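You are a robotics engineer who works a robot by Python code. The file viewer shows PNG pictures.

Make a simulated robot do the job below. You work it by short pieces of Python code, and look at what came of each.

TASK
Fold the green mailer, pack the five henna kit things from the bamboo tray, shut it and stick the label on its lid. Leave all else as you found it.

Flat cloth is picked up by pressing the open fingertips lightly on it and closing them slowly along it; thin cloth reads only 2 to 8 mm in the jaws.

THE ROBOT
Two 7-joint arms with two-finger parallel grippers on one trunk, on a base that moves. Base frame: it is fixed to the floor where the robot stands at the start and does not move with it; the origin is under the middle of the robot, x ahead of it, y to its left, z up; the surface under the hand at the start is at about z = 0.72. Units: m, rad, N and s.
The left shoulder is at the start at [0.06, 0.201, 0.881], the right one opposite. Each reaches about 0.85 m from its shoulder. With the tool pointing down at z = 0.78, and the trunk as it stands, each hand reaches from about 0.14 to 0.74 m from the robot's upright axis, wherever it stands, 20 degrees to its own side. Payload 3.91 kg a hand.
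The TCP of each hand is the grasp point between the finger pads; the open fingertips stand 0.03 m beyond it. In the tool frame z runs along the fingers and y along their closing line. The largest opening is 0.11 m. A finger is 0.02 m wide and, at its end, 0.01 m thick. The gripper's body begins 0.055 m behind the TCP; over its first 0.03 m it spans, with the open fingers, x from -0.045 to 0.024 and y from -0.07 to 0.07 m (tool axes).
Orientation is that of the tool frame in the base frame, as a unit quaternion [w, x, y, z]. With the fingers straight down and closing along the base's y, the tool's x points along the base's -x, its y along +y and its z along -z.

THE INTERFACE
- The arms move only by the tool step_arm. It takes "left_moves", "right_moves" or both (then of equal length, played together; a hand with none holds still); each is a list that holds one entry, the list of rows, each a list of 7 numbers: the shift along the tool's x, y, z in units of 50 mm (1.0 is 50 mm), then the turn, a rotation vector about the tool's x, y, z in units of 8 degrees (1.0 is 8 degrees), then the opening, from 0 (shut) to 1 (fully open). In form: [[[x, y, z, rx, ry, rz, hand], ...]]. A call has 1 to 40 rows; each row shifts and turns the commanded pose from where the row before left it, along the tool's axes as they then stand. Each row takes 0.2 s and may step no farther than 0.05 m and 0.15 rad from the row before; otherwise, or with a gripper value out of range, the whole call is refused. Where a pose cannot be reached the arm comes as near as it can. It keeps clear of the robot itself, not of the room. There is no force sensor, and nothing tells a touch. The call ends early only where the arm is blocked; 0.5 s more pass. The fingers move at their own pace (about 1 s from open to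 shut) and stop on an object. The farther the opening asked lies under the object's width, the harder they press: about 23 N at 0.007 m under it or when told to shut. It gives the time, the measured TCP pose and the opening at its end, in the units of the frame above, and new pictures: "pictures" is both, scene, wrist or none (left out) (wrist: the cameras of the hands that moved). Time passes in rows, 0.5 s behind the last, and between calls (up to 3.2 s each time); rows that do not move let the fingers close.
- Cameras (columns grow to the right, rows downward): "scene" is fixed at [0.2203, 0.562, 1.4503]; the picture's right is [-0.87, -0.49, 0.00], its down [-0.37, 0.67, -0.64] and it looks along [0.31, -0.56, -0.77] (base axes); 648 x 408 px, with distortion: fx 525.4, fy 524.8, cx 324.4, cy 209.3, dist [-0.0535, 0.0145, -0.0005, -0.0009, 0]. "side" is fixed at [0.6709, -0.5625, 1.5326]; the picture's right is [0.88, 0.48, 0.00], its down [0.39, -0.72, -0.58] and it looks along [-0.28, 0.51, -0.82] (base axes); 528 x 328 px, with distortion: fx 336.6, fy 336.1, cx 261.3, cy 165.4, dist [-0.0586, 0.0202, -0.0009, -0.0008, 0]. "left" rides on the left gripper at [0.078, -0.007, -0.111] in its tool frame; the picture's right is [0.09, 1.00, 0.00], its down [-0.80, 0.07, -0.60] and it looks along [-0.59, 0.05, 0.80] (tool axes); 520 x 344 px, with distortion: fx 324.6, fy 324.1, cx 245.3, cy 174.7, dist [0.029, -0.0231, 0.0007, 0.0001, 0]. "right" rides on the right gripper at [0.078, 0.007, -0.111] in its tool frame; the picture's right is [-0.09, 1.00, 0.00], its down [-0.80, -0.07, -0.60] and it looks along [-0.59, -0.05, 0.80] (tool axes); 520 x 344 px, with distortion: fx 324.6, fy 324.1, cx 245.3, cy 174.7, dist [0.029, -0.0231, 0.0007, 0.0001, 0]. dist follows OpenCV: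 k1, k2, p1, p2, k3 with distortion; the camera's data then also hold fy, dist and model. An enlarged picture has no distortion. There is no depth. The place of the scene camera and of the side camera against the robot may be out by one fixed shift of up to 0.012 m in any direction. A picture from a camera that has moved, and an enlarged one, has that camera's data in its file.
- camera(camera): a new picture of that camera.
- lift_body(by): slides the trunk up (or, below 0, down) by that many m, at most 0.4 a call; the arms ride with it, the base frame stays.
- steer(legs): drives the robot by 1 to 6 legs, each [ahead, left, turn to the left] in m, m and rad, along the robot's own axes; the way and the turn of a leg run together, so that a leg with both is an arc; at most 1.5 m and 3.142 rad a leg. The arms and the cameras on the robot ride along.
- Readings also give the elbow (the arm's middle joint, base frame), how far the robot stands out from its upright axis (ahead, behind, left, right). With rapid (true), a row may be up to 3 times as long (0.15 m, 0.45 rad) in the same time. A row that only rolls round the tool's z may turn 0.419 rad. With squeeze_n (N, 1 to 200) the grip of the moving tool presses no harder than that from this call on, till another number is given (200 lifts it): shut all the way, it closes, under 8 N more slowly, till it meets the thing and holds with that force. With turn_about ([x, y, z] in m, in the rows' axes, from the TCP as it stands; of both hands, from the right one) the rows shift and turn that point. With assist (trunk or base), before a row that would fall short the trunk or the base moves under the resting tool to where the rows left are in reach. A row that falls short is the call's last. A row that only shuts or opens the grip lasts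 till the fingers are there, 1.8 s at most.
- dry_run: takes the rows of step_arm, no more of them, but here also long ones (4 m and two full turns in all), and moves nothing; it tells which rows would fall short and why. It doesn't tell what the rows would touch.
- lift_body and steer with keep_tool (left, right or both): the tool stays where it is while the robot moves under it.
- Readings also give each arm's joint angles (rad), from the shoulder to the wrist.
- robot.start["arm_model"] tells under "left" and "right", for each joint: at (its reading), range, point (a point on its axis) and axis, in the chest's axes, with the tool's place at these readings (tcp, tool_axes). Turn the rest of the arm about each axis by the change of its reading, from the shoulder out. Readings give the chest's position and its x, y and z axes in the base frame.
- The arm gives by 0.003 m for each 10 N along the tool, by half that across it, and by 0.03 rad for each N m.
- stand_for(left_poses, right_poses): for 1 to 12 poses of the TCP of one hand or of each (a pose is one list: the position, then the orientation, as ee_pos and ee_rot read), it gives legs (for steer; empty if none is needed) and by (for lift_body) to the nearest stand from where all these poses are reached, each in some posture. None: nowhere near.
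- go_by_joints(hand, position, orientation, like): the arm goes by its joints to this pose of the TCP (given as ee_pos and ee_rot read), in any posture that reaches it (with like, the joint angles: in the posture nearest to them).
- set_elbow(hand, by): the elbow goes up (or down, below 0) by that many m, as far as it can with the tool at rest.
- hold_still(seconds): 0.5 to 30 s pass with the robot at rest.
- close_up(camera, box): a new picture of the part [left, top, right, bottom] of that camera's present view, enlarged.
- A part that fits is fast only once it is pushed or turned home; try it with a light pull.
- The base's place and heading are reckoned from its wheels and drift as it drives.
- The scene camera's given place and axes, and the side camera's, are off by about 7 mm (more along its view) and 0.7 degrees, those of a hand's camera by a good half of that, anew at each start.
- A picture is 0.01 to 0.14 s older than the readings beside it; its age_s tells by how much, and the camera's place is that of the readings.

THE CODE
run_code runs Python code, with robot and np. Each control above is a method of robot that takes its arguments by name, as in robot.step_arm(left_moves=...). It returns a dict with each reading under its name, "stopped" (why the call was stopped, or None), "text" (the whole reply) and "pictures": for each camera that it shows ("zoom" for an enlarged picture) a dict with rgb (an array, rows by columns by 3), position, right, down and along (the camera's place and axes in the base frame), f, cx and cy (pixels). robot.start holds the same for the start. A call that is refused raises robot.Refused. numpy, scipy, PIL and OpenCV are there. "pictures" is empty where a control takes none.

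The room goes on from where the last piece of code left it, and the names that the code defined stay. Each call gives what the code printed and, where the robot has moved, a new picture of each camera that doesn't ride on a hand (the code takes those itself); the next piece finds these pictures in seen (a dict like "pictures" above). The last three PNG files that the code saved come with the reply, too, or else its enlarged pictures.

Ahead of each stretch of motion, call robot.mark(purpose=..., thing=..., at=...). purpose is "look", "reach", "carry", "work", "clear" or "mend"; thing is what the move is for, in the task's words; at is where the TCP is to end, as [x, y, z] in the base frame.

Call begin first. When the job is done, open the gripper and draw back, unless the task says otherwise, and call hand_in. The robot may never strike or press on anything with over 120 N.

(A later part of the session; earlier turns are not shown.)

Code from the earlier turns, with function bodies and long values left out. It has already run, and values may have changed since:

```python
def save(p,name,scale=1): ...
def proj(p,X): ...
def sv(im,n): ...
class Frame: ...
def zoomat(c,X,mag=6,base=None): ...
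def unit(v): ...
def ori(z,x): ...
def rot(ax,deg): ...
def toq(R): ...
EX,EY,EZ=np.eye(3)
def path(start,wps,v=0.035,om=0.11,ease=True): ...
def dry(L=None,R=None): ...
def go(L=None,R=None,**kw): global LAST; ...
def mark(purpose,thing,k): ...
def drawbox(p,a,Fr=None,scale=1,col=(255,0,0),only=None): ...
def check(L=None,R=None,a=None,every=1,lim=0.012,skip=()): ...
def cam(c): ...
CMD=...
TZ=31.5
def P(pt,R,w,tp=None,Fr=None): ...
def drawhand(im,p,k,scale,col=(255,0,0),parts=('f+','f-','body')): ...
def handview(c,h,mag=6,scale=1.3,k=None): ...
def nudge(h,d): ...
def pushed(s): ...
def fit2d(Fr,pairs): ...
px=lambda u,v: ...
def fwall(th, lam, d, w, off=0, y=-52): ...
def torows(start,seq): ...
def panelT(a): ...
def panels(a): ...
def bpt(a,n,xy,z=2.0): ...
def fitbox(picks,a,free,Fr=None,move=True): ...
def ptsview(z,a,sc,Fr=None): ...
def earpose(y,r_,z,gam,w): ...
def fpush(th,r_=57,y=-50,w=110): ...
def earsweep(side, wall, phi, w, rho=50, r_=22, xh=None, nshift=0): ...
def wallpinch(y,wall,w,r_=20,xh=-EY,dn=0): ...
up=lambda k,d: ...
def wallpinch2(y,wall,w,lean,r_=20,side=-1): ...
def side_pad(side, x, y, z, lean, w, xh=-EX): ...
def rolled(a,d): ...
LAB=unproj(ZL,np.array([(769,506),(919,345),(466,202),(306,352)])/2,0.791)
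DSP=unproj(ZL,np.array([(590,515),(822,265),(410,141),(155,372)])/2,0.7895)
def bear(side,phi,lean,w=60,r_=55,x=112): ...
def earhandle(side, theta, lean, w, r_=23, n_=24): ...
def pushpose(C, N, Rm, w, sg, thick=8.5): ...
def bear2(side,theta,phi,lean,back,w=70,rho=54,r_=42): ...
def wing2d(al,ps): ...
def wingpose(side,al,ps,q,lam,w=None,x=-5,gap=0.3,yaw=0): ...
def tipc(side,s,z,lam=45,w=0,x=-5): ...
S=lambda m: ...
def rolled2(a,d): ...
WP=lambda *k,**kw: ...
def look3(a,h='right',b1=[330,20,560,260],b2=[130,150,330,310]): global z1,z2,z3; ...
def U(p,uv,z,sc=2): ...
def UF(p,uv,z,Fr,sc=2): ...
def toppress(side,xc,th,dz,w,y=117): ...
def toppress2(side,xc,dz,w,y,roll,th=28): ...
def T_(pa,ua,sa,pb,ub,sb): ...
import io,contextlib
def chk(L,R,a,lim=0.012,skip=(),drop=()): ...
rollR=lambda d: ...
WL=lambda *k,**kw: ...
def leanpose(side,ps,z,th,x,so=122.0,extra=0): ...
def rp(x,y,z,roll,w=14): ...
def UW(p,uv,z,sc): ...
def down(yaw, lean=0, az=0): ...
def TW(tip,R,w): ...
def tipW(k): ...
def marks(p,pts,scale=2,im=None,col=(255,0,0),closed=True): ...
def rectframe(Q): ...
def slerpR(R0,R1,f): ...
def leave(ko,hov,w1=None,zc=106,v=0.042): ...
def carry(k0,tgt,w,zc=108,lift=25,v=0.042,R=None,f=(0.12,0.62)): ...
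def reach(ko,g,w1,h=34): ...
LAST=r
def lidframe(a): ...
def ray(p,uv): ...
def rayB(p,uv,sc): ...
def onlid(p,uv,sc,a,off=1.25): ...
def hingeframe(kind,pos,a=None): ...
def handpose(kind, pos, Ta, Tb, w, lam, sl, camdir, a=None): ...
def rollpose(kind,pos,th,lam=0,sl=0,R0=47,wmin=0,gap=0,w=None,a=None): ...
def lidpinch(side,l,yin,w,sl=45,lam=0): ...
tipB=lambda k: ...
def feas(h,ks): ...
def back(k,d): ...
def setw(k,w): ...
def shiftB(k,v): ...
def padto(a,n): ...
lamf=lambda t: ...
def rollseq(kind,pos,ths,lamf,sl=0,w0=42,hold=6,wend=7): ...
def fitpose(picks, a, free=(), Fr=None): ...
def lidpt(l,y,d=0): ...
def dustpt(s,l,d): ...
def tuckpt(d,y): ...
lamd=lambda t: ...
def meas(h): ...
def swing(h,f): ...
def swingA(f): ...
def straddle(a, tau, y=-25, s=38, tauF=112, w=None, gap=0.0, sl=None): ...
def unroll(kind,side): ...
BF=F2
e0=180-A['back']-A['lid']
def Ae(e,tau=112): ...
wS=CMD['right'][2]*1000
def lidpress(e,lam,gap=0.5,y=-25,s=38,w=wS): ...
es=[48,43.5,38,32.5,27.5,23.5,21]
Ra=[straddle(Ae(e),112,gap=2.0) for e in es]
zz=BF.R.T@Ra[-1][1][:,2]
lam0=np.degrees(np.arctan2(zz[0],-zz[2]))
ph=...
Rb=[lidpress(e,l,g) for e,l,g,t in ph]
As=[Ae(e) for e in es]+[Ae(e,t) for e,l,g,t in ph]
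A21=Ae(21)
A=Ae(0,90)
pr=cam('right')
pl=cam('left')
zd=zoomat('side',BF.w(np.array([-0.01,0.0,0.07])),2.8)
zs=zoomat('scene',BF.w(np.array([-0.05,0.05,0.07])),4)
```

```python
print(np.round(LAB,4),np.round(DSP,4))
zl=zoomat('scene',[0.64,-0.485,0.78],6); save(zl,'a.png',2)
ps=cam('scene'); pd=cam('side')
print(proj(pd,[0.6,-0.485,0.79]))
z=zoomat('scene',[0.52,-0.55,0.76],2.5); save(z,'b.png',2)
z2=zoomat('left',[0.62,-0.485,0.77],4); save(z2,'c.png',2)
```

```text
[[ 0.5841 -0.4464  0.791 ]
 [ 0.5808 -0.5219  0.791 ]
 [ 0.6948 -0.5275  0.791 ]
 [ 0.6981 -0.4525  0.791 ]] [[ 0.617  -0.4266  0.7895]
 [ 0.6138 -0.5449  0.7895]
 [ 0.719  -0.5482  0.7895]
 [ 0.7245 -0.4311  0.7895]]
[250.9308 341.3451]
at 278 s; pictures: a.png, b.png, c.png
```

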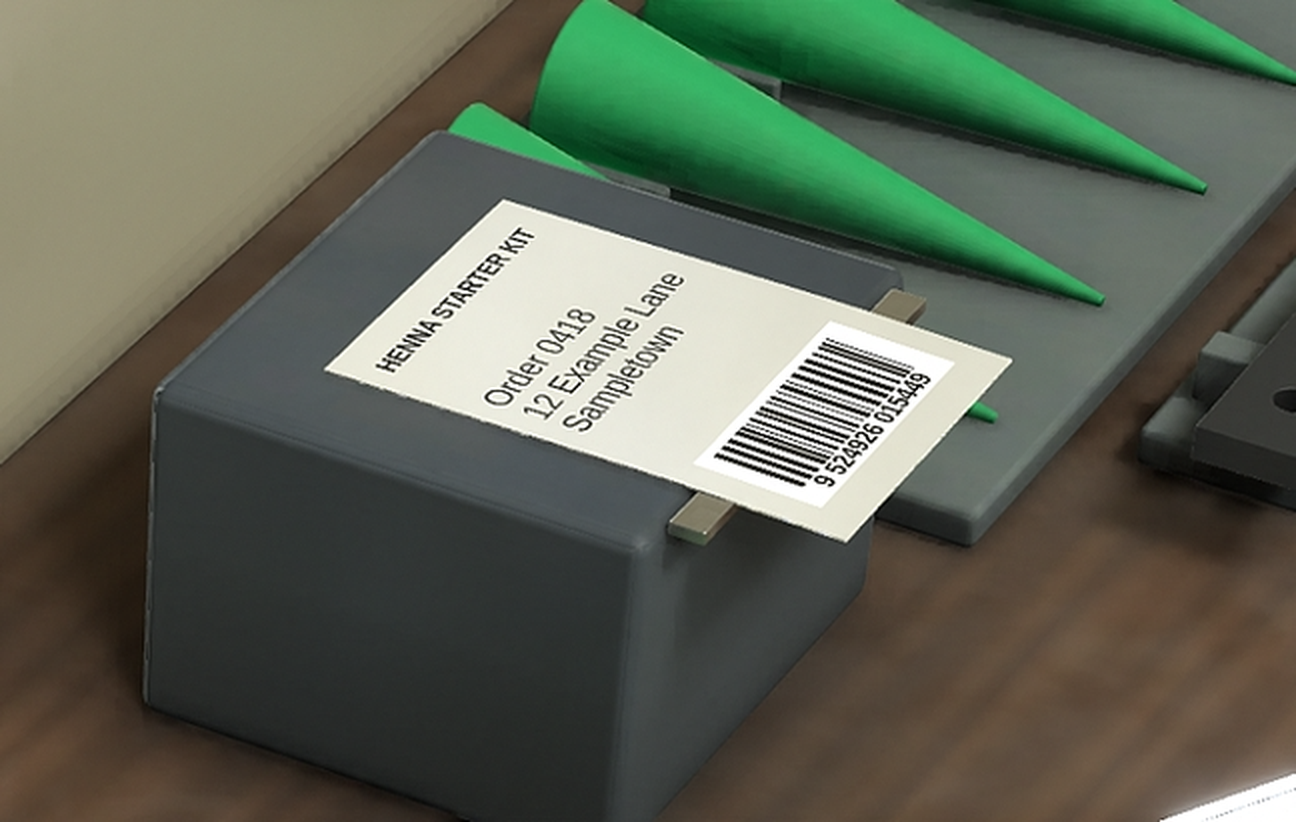

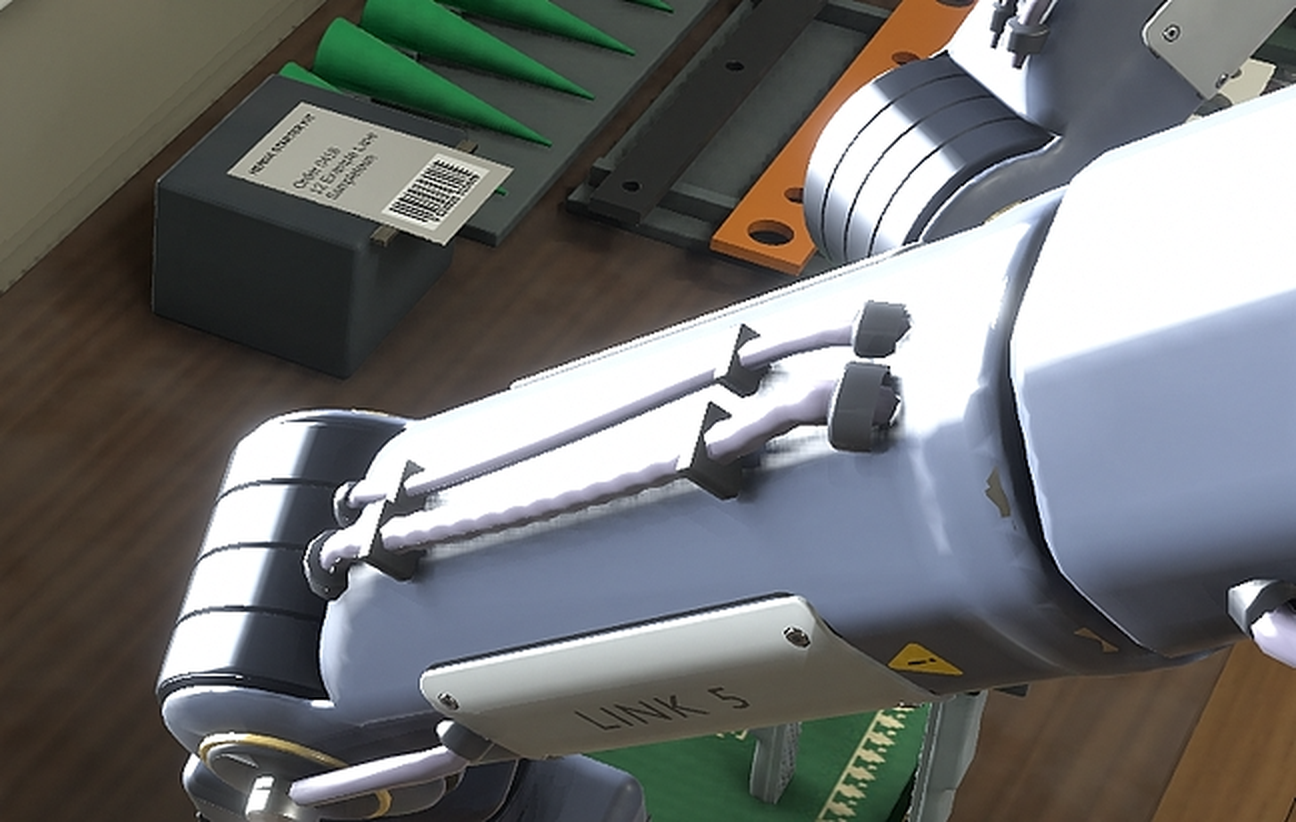

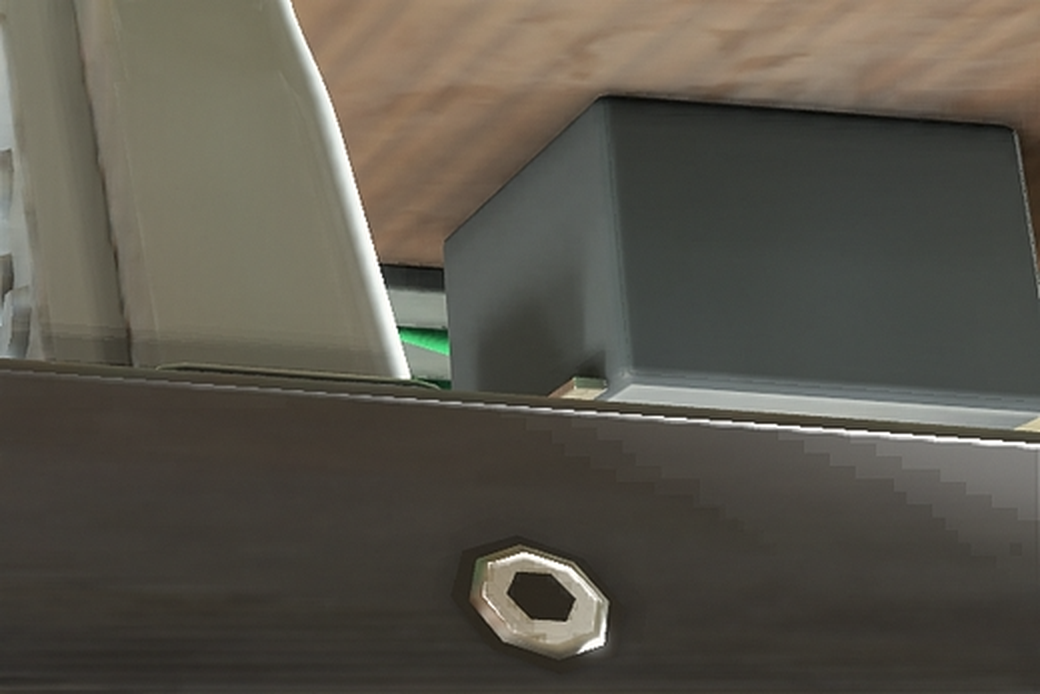

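```python
lc=[(846,541),(1012,359),(504,200),(325,370)]
for zz in (0.789,0.791,0.793):
    Q=np.array([UW(zl,uv,zz,2) for uv in lc]); print(zz,np.round(Q,4).tolist(),np.round([np.linalg.norm(Q[i]-Q[(i+1)%4])*1000 for i in range(4)],1))
print('bar',[np.round(UW(zl,uv,0.7905,2),4) for uv in [(706,536),(668,522),(926,298),(893,288)]])
print('disp foot',[np.round(UW(zl,uv,0.718,2),4) for uv in [(145,704),(866,578)]], np.round(UW(z,(346,377),0.718,2),4))
print('plate tray',[np.round(UW(z,uv,0.72,2),4) for uv in [(562,208),(800,275)]], 'cone tray',np.round(UW(z,(497,246),0.718,2),4))
def horiz(psi,al,roll=0):
    p,a=np.radians(psi),np.radians(al); zv=np.array([np.cos(p)*np.cos(a),np.sin(p)*np.cos(a),-np.sin(a)])
    return ori(zv,np.array([np.sin(p),-np.cos(p),0]))
for psi in (0,15,30,45):
    kp=TW([0.60,-0.485,0.791],horiz(psi-2.5,2),20); kq=TW(BF.w(np.array([-0.042,0,0.096])),horiz(psi-1.5,9),0)
    print(psi); 
    s=robot.stand_for(right_poses=[list(kp[0])+list(toq(kp[1])),list(kq[0])+list(toq(kq[1]))]); print(s['text'][:300])
    pth=path(CMD['right'],[up(CMD['right'],50),up(back(kp,60),30),kp,up(kp,50),up(kq,40),kq],v=0.045,om=0.14)
    print(len(pth),feas('right',pth))
```

```text
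0.789 [[0.5847, -0.4494, 0.789], [0.582, -0.5256, 0.789], [0.6964, -0.5308, 0.789], [0.6993, -0.4548, 0.789]] [ 76.2 114.5  76.1 114.7]
0.791 [[0.5836, -0.4464, 0.791], [0.5809, -0.5224, 0.791], [0.6949, -0.5275, 0.791], [0.6979, -0.4518, 0.791]] [ 76.  114.1  75.8 114.4]
0.793 [[0.5825, -0.4433, 0.793], [0.5798, -0.5191, 0.793], [0.6935, -0.5242, 0.793], [0.6965, -0.4487, 0.793]] [ 75.8 113.8  75.6 114.1]
bar [array([ 0.608 , -0.4355,  0.7905]), array([ 0.6164, -0.4364,  0.7905]), array([ 0.605 , -0.5359,  0.7905]), array([ 0.6123, -0.5361,  0.7905])]
disp foot [array([ 0.725 , -0.4312,  0.718 ]), array([ 0.6138, -0.5469,  0.718 ])] [ 0.6184 -0.4287  0.718 ]
plate tray [array([ 0.5823, -0.6158,  0.72  ]), array([ 0.4546, -0.6171,  0.72  ])] cone tray [ 0.599  -0.5695  0.718 ]
0
legs: []
by: -0.1
38 rows 38 joint margin {'left': [np.float64(1.0), 4, 0], 'right': [np.float64(0.36), 6, 33]} end q {'left': [0.14, 0.73, 0.13, 1.65, 0.12, 0.79, -1.73], 'right': [-0.88, 1.65, -0.3, 2.19, 0.85, -1.64, -1.2]}
15
legs: []
by: -0.1
38 rows 38 joint margin {'left': [np.float64(1.0), 4, 0], 'right': [np.float64(0.02), 6, 37]} end q {'left': [0.14, 0.73, 0.13, 1.65, 0.12, 0.79, -1.73], 'right': [-0.23, 1.54, -0.14, 2.26, 0.03, -1.99, -1.75]}
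30
legs: [[0.0, -0.075, 0.0]]
by: -0.2
38 rows 38 joint margin {'left': [np.float64(1.0), 4, 0], 'right': [np.float64(0.31), 4, 35]} end q {'left': [0.14, 0.73, 0.13, 1.65, 0.12, 0.79, -1.73], 'right': [0.27, 1.4, -0.02, 2.25, -0.66, -1.67, -2.2]}
45
legs: [[0.075, -0.15, 0.0]]
by: -0.1
39 rows 39 joint margin {'left': [np.float64(1.0), 4, 0], 'right': [np.float64(0.0), 7, 16]} end q {'left': [0.14, 0.73, 0.13, 1.65, 0.12, 0.79, -1.73], 'right': [1.1, 1.47, 0.59, 2.17, -1.14, -0.66, -2.52]}
at 278 s; pictures: scene, side
```

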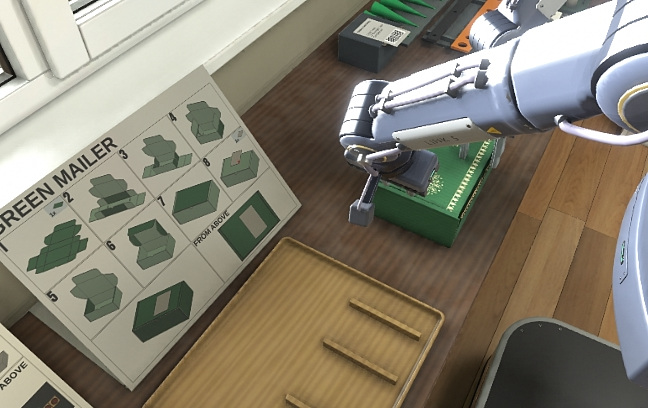

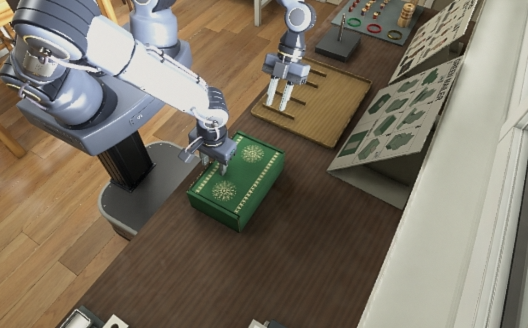

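```python
def dtxt(L=None,R=None):
    f=io.StringIO()
    with contextlib.redirect_stdout(f): d=dry(L,R)
    return f.getvalue()[:700]
for psi in (-10,0,10,20,30):
    kp=TW([0.60,-0.485,0.791],horiz(psi-2.5,2),20); kq=TW(BF.w(np.array([-0.042,0,0.096])),horiz(psi-1.5,9),0)
    p1=path(CMD['right'],[up(CMD['right'],50),up(back(kp,60),30),kp],v=0.049,om=0.148)
    p2=path(kp,[up(kp,50),up(kq,40),kq],v=0.049,om=0.148,ease=False)
    pth=p1+p2+[back(kq,30)]
    print(psi,len(p1),len(pth),dtxt(None,pth))
print(LAST['chest position'],LAST['trunk travel left (down, up)'])
```

```text
-10 21 39 dry 39 rows: right hand would fall short: row 35, 36, 39 (row 35: the arm would meet the robot's body; short by 0.005 m and 0.0 rad; the last pose is in reach with the trunk moved by -0.1 m; with assist the robot looks for a place from which the rows are in reach)

0 21 39 dry 39 rows: right hand would fall short: row 35, 36, 37, 39 (row 35: the arm would meet the robot's body; short by 0.006 m and 0.0 rad; the last pose is in reach with the trunk moved by -0.1 m; with assist the robot looks for a place from which the rows are in reach)

10 21 39 dry 39 rows: right hand would fall short: row 35, 36, 37, 39 (row 35: the arm would meet the robot's body; short by 0.003 m and 0.0 rad; the last pose is in reach with the trunk moved by -0.1 m; with assist the robot looks for a place from which the rows are in reach)

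20 21 39 dry 39 rows: right hand would fall short: row 37, 38, 39 (row 37: the arm would meet the robot's body; short by 0.005 m and 0.0 rad; the last pose is in reach with the trunk moved by -0.1 m; with assist the robot looks for a place from which the rows are in reach)

30 21 39 dry 39 rows: right hand would fall short: row 39 (row 39: the arm would meet the robot's body; short by 0.015 m and 0.0 rad; the last pose is in reach with the trunk moved by -0.1 m; with assist the robot looks for a place from which the rows are in reach)

[-0.1159, -0.0795, 1.0703] [-0.515, 0.075]
at 278 s; pictures: scene, side
```

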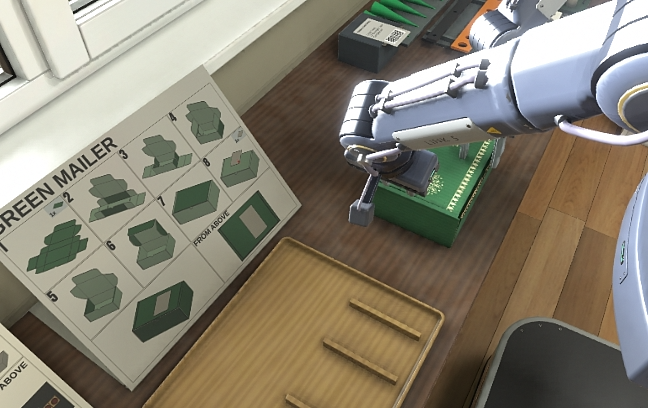

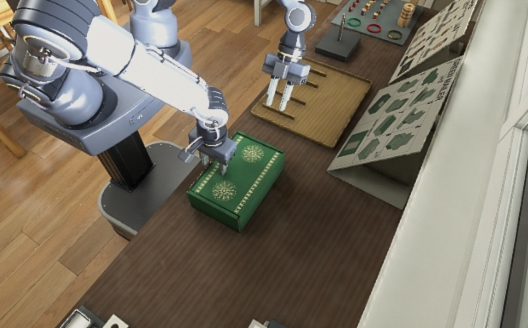

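```python
LAB=np.array([UW(zl,uv,0.791,2) for uv in lc]); lab_e=(LAB[0]+LAB[1])/2; lab_d=unit((LAB[2]+LAB[3])/2-lab_e); lab_yaw=np.degrees(np.arctan2(lab_d[1],lab_d[0])); print(lab_e,lab_yaw)
kpin=TW(lab_e+lab_d*0.016,horiz(lab_yaw,2),22)
kpre=TW(lab_e-lab_d*0.03+[0,0,0.002],horiz(lab_yaw,4),22)
k0=CMD['right']
w1=TW(tipW(k0)+[0.003,-0.010,0.035],slerpR(k0[1],kpre[1],0.05),44)
w2=TW([0.42,-0.37,0.86],slerpR(k0[1],kpre[1],0.55),32)
w3=TW(tipW(kpre)+[-0.035,0.008,0.016],slerpR(k0[1],kpre[1],0.9),22)
Rp=path(k0,[up(k0,12),w1,w2,w3,kpre],v=0.042,om=0.145)
for k in Rp: print(np.round(tipW(k),3),round(k[2]*1000))
check(None,Rp,A,1,0.03); print(dtxt(None,Rp))
mark('reach','label',kpin)
r=go(None,Rp[:4])
pl=cam('left'); zd=zoomat('side',BF.w(np.array([-0.01,0.0,0.07])),2.8); zs=zoomat('scene',BF.w(np.array([-0.05,0.05,0.07])),4)
sv(drawbox(pl,A,scale=2,only=['lid','outL']),'a.png'); sv(drawbox(zd,A,scale=2,only=['lid','outR','back']),'b.png'); sv(drawbox(zs,A,scale=2,only=['lid','outL','front']),'c.png')
```

```text
[ 0.5822 -0.4844  0.791 ] -2.633298446533442
[ 0.308 -0.18   0.836] 44
[ 0.318 -0.204  0.841] 42
[ 0.335 -0.237  0.846] 40
[ 0.356 -0.273  0.851] 38
[ 0.379 -0.311  0.854] 36
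[ 0.403 -0.346  0.858] 34
[ 0.425 -0.377  0.86 ] 31
[ 0.447 -0.408  0.854] 29
[ 0.471 -0.438  0.839] 27
[ 0.495 -0.462  0.822] 24
[ 0.522 -0.477  0.807] 22
[ 0.552 -0.483  0.793] 22
rows 12 joint margin {'left': [np.float64(1.0), 4, 0], 'right': [np.float64(0.51), 2, 11]} end q {'left': [0.14, 0.73, 0.13, 1.65, 0.12, 0.79, -1.73], 'right': [0.07, 1.55, -0.91, 1.41, -0.06, -1.37, -1.0]}
  near: right/table 22.2@11
dry 12 rows: every row is in reach

left tip(box mm) [ 11.4 180.7 167.2] err mm [ 1.3 -0.1  0.9] err deg [ 0.1 -0.1  0.1] w 29.6 q [ 0.13  0.73  0.12  1.65  0.12  0.79 -1.73]
right tip(box mm) [  -6.1 -127.8  133.2] err mm [ 0.2  0.1 -0.7] err deg [0.2 0.3 0.4] w 38.0 q [-0.36  0.64 -0.4   2.1  -1.17  0.14 -0.39]
t 279.7 stopped None chest z 1.0706
at 280 s; pictures: scene, side, a.png, b.png, c.png
```

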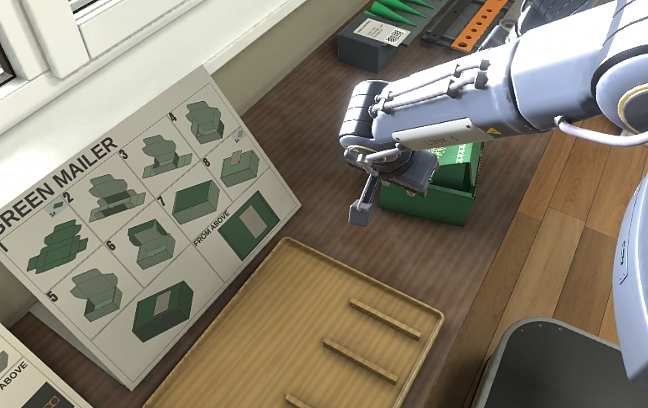

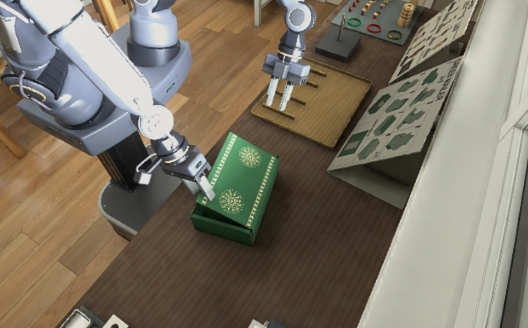

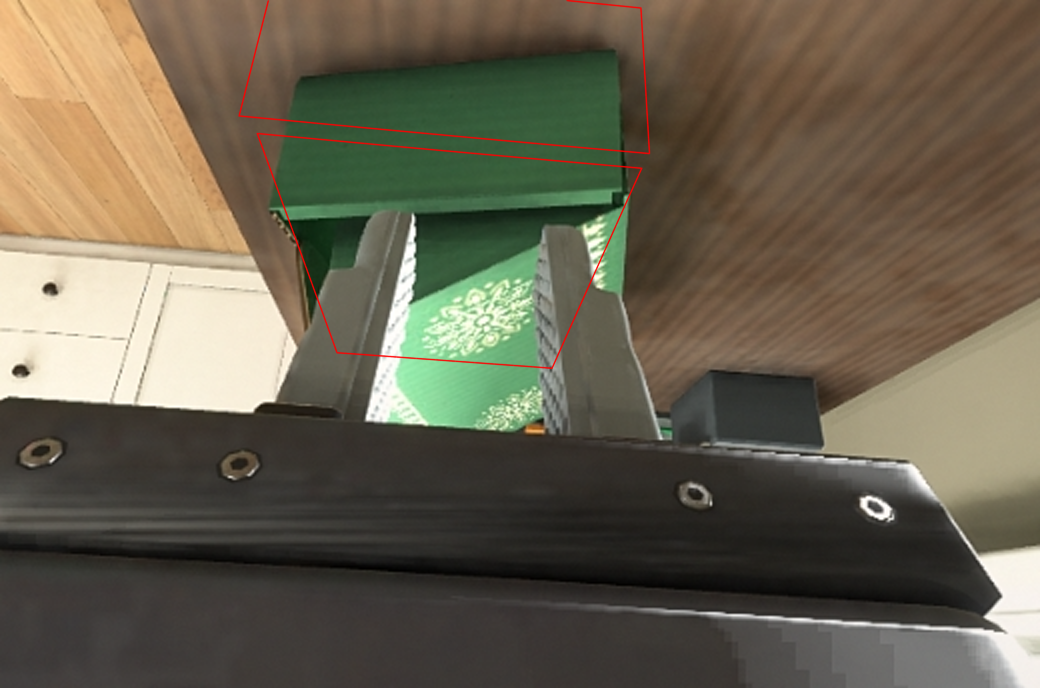

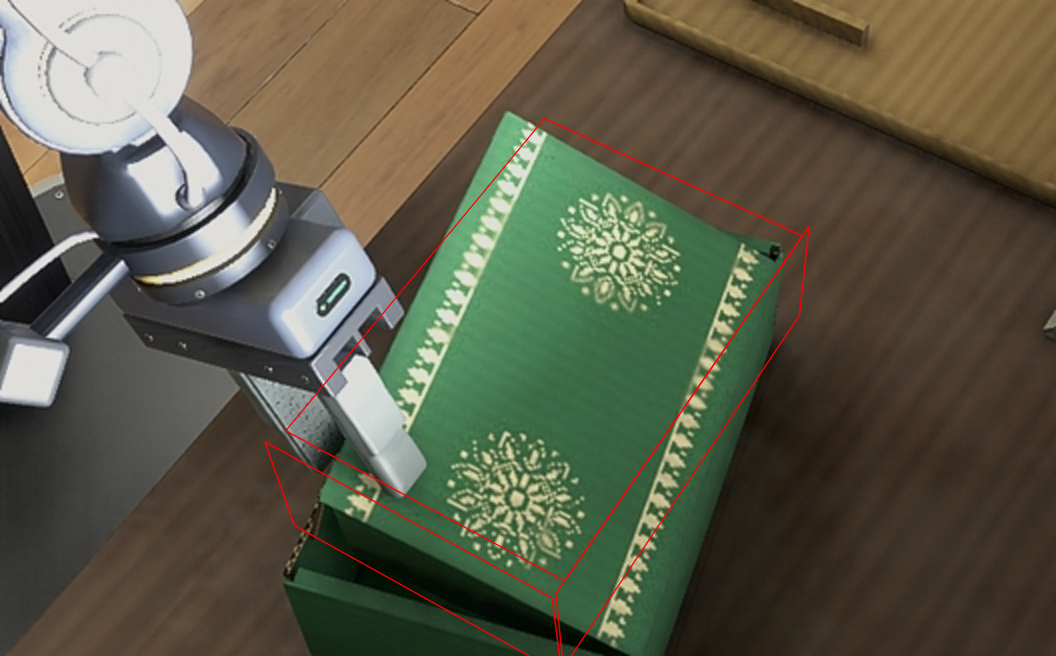

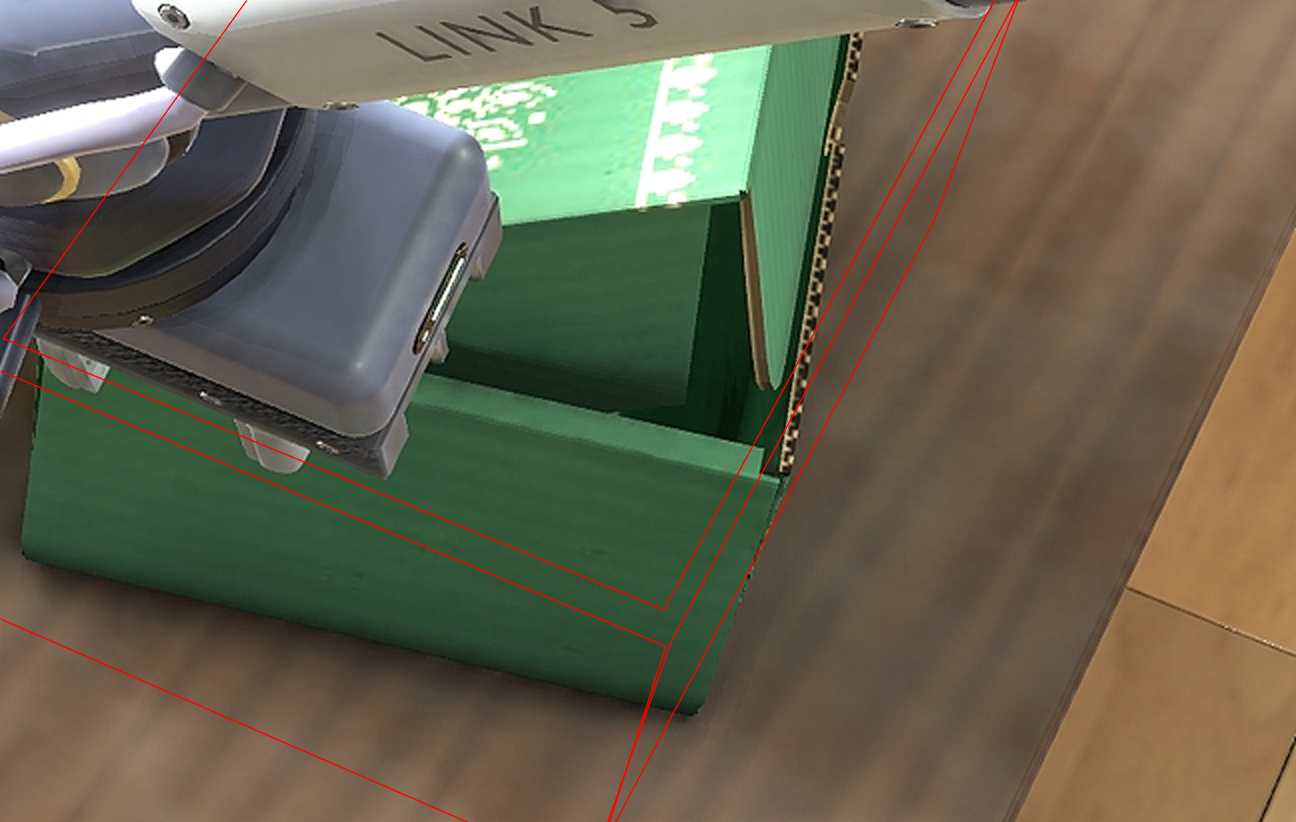

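```python
zd=zoomat('side',[0.375,-0.19,0.80],2.8); zs=zoomat('scene',[0.33,-0.10,0.80],4); pr=cam('right'); pl=cam('left')
save(zd,'a.png',2); save(zs,'b.png',2); save(pr,'c.png',2)
```

```text
at 280 s; pictures: a.png, b.png, c.png
```

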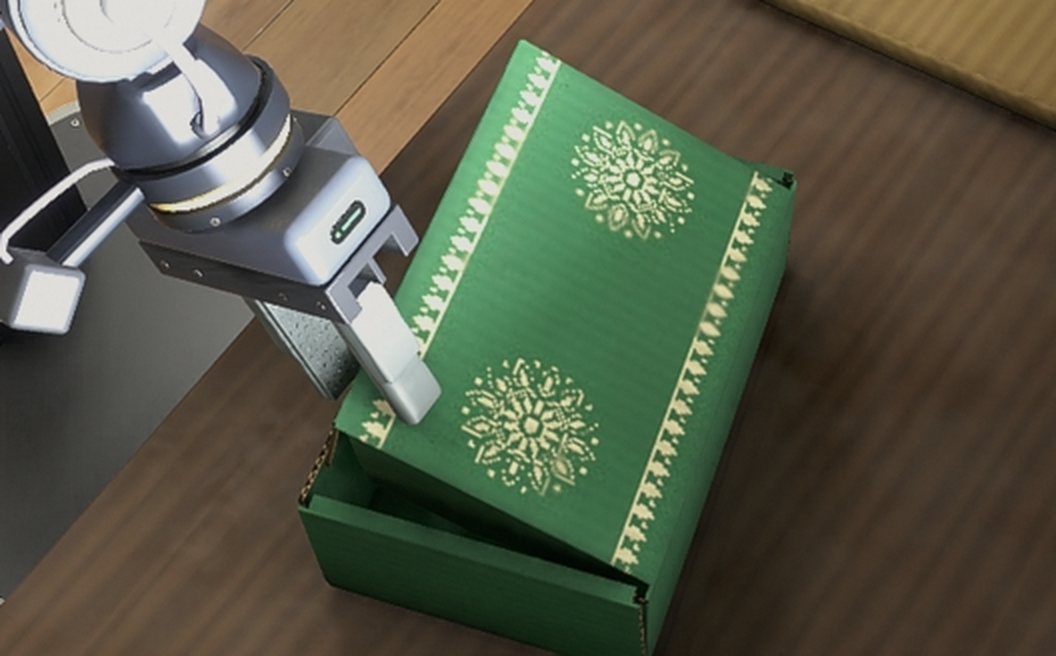

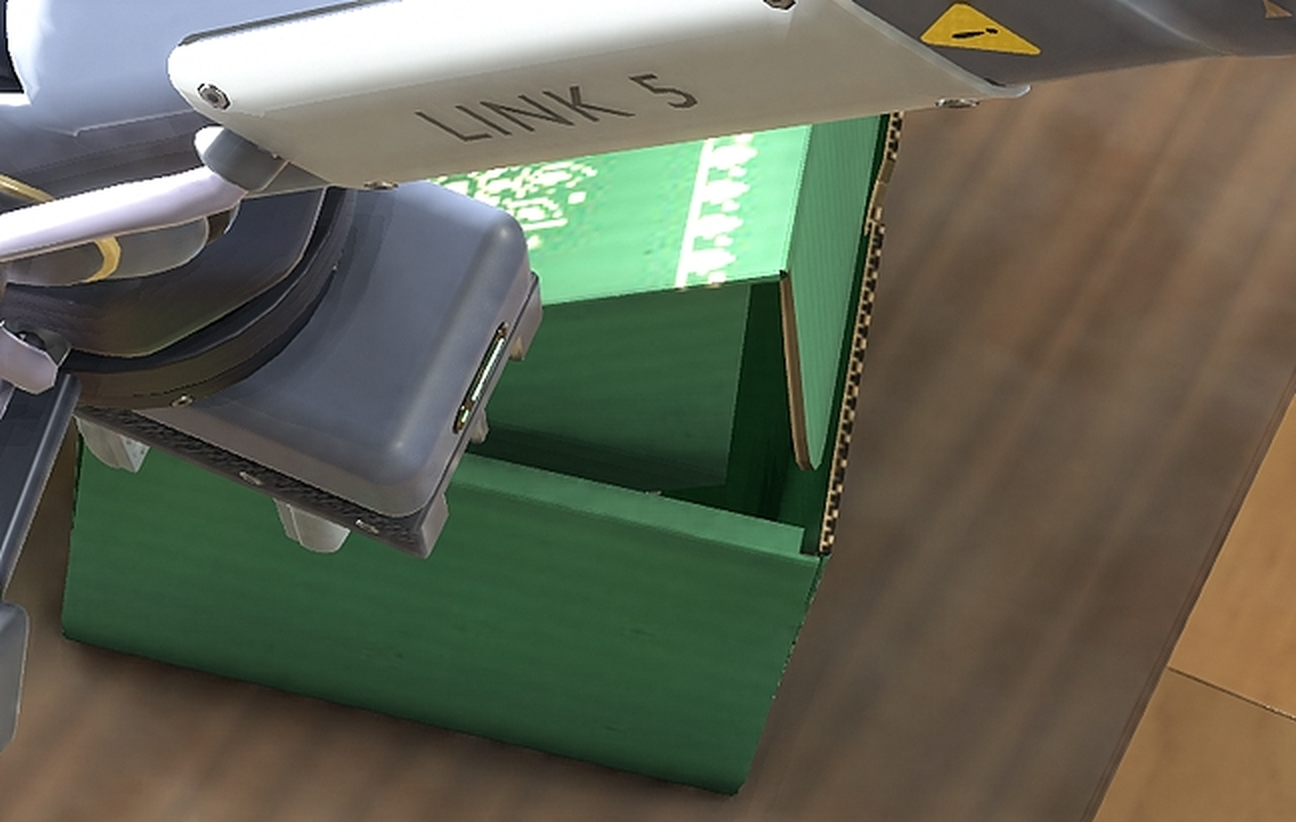

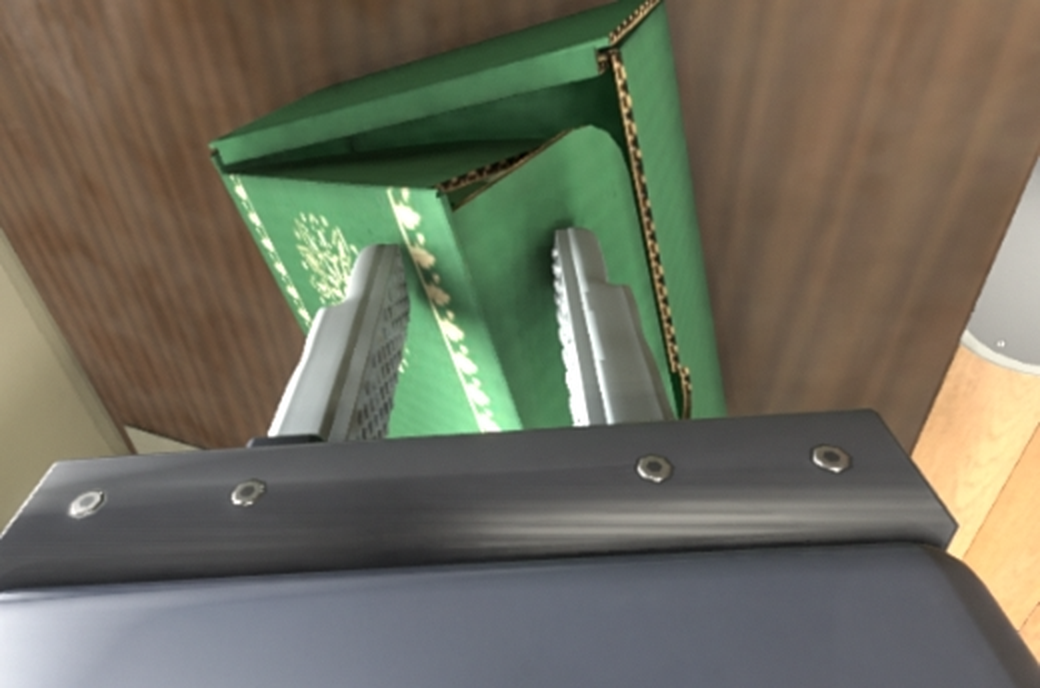

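```python
picks=[(zd,2,lidpt(152.5,110.5,-0.5),(521,40)),(zd,2,lidpt(152.5,-110.5,-0.5),(334,423)),(zd,2,(-78.7,-121.5,79.5),(298,507)),(zd,2,(-78,-121.2,1),(326,584)),(zd,2,lidpt(1,-110.5,-0.5),(648,585)),
       (zs,2,lidpt(152.5,110.5,-0.5),(783,271)),(zs,2,(-78.7,121.5,79.5),(824,559)),(zs,2,(-78,121.2,1),(738,793)),(zs,2,(78,121.2,1),(63,637)),
       (pr,2,lidpt(152.5,-110.5,-0.5),(437,189)),(zs,2,tuckpt(53,105),(803,430)),(pr,2,tuckpt(53,-105),(562,135))]
F2,A3=fitpose(picks,dict(Ae(24),tuck=100),free=('back','lid','tuck'),Fr=Frame(0.38,-0.18,12,0.718) if False else Frame(0.38,-0.18,12))
print(F2.o,np.degrees(F2.a),A3['back'],A3['lid'],A3['tuck'],180-A3['back']-A3['lid'])
sv(drawbox(zd,A3,F2,scale=2,only=['lid','tuck','outR','dustR','back']),'a.png')
sv(drawbox(zs,A3,F2,scale=2,only=['lid','tuck','outL','dustL','front']),'b.png')
sv(drawbox(pr,A3,F2,scale=2,only=['lid','tuck','front','dustR']),'c.png')
BF=F2; A=A3
m=meas('right'); H_,u_,n_=lidframe(A)
for sy in (-1,1):
    for sx in (-1,1):
        X=BF.l(m[0]+m[1]@np.array([sx*0.009,sy*m[2]/2,TZ/1000]))*1000
        t=np.radians(A['tuck']); C=H_+152*u_; dt=np.cos(t)*u_+np.sin(t)*n_; nt=np.sin(t)*u_-np.cos(t)*n_
        print(sy,sx,np.round(X,1),'lid l,above',np.round([(X-H_)@u_,-(X-H_)@n_],1),'tuck d,out',np.round([(X-C)@dt,(X-C)@nt],1))
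```

```text
[ 5.9  -2.41  0.08 -2.21 -0.79  2.73] [-1.5 -5.4  1.8  2.5  1.8  4.   4.1  2.8  6.2 -0.1  2.4 -7.7 -1.7 -1.7  3.1 -5.6  4.5 -1.7  1.3  9.4 -7.3  5.9 10.3 -4. ]
[ 0.3859 -0.1824  0.718 ] 12.08405005228879 87.08983186788372 65.91469292062014 102.7285464801857 26.995475211496142
-1 -1 [-29.2 -77.4 139. ] lid l,above [125.4   3.3] tuck d,out [  2.6 -26.7]
-1 1 [-33.5 -94.9 139. ] lid l,above [129.1   1.4] tuck d,out [  3.7 -22.6]
1 -1 [-63.4 -69.1 124.7] lid l,above [149.3 -25. ] tuck d,out [25.   2.9]
1 1 [-67.7 -86.6 124.7] lid l,above [153.1 -26.9] tuck d,out [26.  7.]
at 280 s; pictures: a.png, b.png, c.png
```

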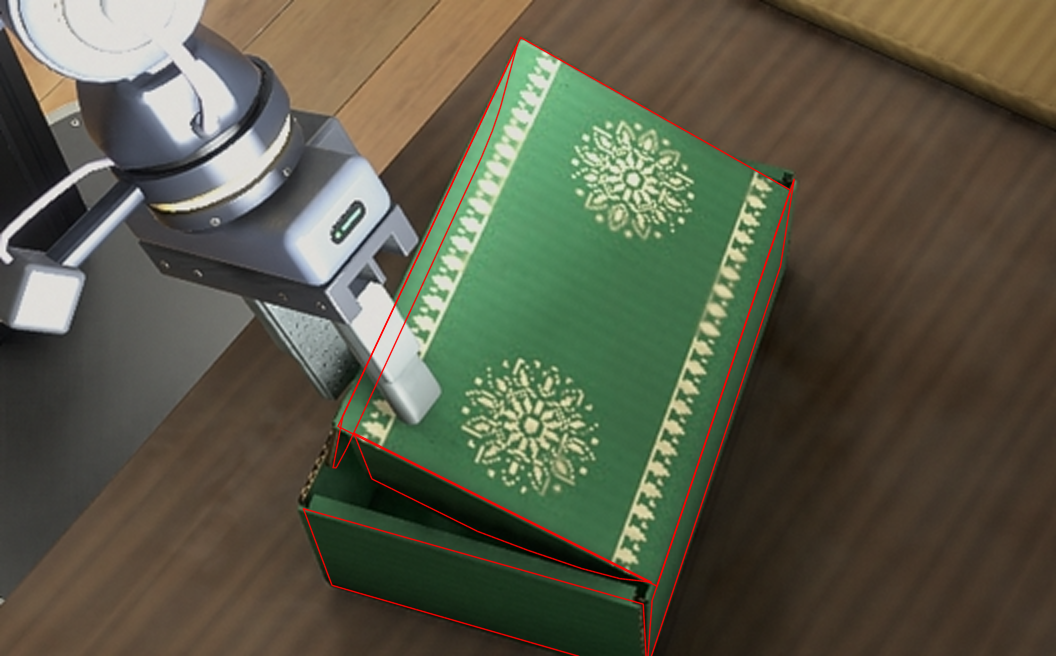

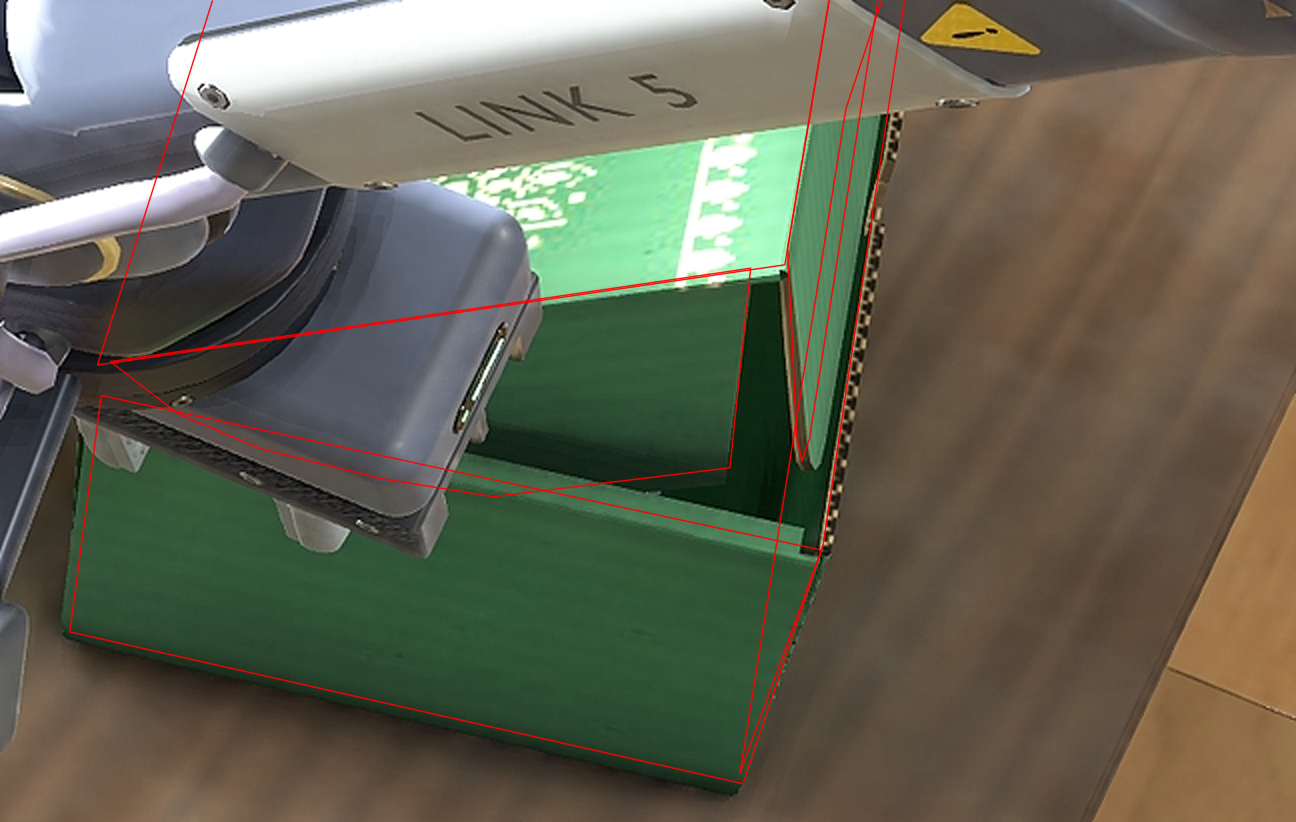

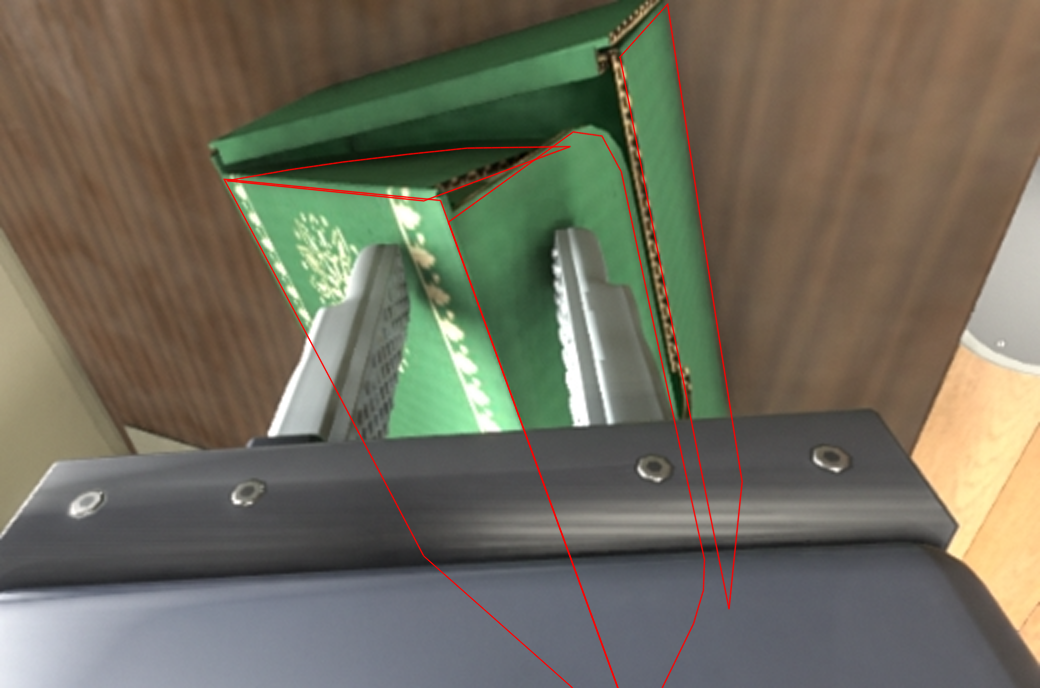

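```python
k0=CMD['right']; w_=k0[2]*1000; e1=180-A['back']-A['lid']; A1=dict(A)
def Ae(e,tau=100):
    b=np.interp(e,[0,e1],[88.5,A1['back']]); return dict(A1,back=b,lid=180-b-e,tuck=tau)
R0b=BF.R.T@k0[1]
tpB=(0,-w_/2,TZ)          # inner tip edge of the back finger
B0=BF.l(k0[0]+k0[1]@np.array(tpB)/1000)*1000
H_,u_,n_=lidframe(A1); lB,yB,hB=(B0-H_)@u_,B0[1],-(B0-H_)@n_; print(lB,yB,hB)
yawb=np.degrees(np.arctan2(R0b[1,0],R0b[0,0]))+90; print(yawb)
Rfin=rot(EZ,yawb)@ori(np.array([np.sin(np.radians(-6)),0,-np.cos(np.radians(6))]),-EY)
def lp2(e,f,h):
    H,u,n=lidframe(Ae(e)); R=slerpR(rot(-EY,e1-max(e,19))@R0b,Rfin,f)
    return P(H+lB*u+yB*EY-h*n,R,w_,tp=tpB)
pl_=[(25.5,0,hB),(22.5,0,hB),(19,0,hB),(16,0.2,hB),(12.5,0.41,hB),(8.5,0.62,2),(4.5,0.83,2),(1,1,2),(-1.2,1,2),(-2.6,1,2)]
Rc=[lp2(*p) for p in pl_]
for k in [k0]+Rc: print(tipB(k),np.round(BF.R.T@k[1][:,2],2))
check(None,Rc,[Ae(p[0],np.interp(p[0],[0,19,27],[90,103,103])) for p in pl_],1,0.015); print(dtxt(None,Rc))
```

```text
127.85687191315911 -86.43873847767927 2.9123509971160737
-13.942727306300739
[-48.6 -82.3 132.6] [ 0.37 -0.1  -0.92]
[-50.  -82.3 129.2] [ 0.39 -0.1  -0.91]
[-52.7 -82.3 122.3] [ 0.44 -0.1  -0.89]
[-55.3 -82.3 114.1] [ 0.5  -0.1  -0.86]
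[-58.7 -82.1 109.9] [ 0.38 -0.07 -0.92]
[-61.9 -82.  104.7] [ 0.26 -0.05 -0.96]
[-64.6 -81.9  97.5] [ 0.13 -0.02 -0.99]
[-66.2 -81.9  91.2] [ 0.  0. -1.]
[-66.9 -81.9  85.4] [-0.1   0.03 -0.99]
[-67.  -81.9  80.5] [-0.1   0.03 -0.99]
[-67.  -81.9  77.4] [-0.1   0.03 -0.99]
rows 10 joint margin {'left': [np.float64(1.0), 4, 0], 'right': [np.float64(0.43), 4, 2]} end q {'left': [0.14, 0.73, 0.12, 1.65, 0.12, 0.79, -1.73], 'right': [0.21, 0.86, 0.24, 1.74, -0.76, 0.82, -0.95]}
  near: right/f-/lid 2.2@9, right/f+/front 4.8@9, right/f+/tuck 5.1@0, right/f+/lid 10.1@6, right/f-/dustR 11.6@9, right/F+/lid 14.6@3, right/F+/tuck 14.6@0
dry 10 rows: every row is in reach
at 280 s; pictures: scene, side
```

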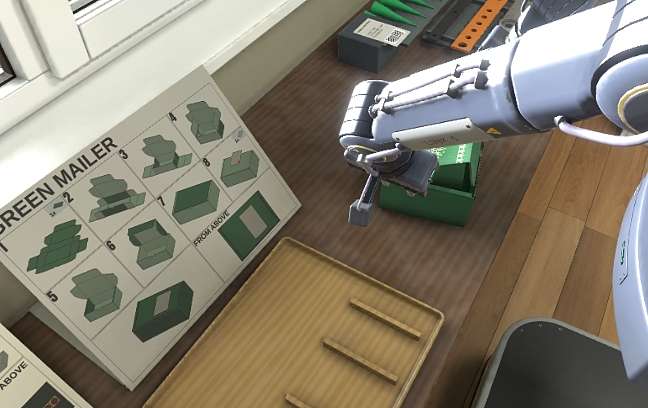

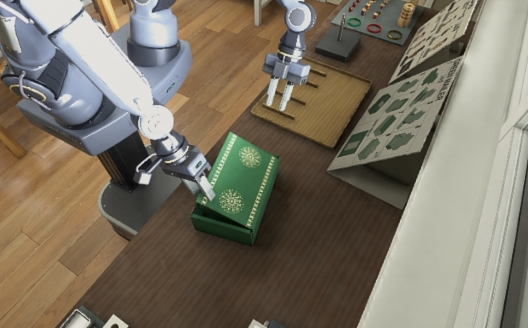

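```python
mark('mend','green mailer: press the lid home again',Rc[-1])
r=go(None,Rc+[Rc[-1]]*2); A=Ae(-1,90)
pr=cam('right'); pl=cam('left'); zd=zoomat('side',BF.w(np.array([-0.01,0.0,0.07])),2.8); zs=zoomat('scene',BF.w(np.array([-0.05,0.08,0.07])),5)
save(pr,'a.png',2); sv(drawbox(zd,A,scale=2,only=['lid','outR','back']),'b.png'); sv(drawbox(zs,A,scale=2,only=['lid','outL','front']),'c.png')
```

```text
left tip(box mm) [ 40.6 214.2 167.5] err mm [ 1.1 -0.1  1.2] err deg [ 0.  -0.3  0.1] w 29.6 q [ 0.13  0.73  0.13  1.65  0.12  0.79 -1.73]
right tip(box mm) [-66.3 -80.6  81.6] err mm [0.6 1.5 2.7] err deg [-0.1  0.1  0.2] w 37.2 q [-0.69  1.22 -1.09  1.74 -2.26 -0.9   0.96]
t 282.4 stopped None chest z 1.0709
at 282 s; pictures: scene, side, a.png, b.png, c.png
```

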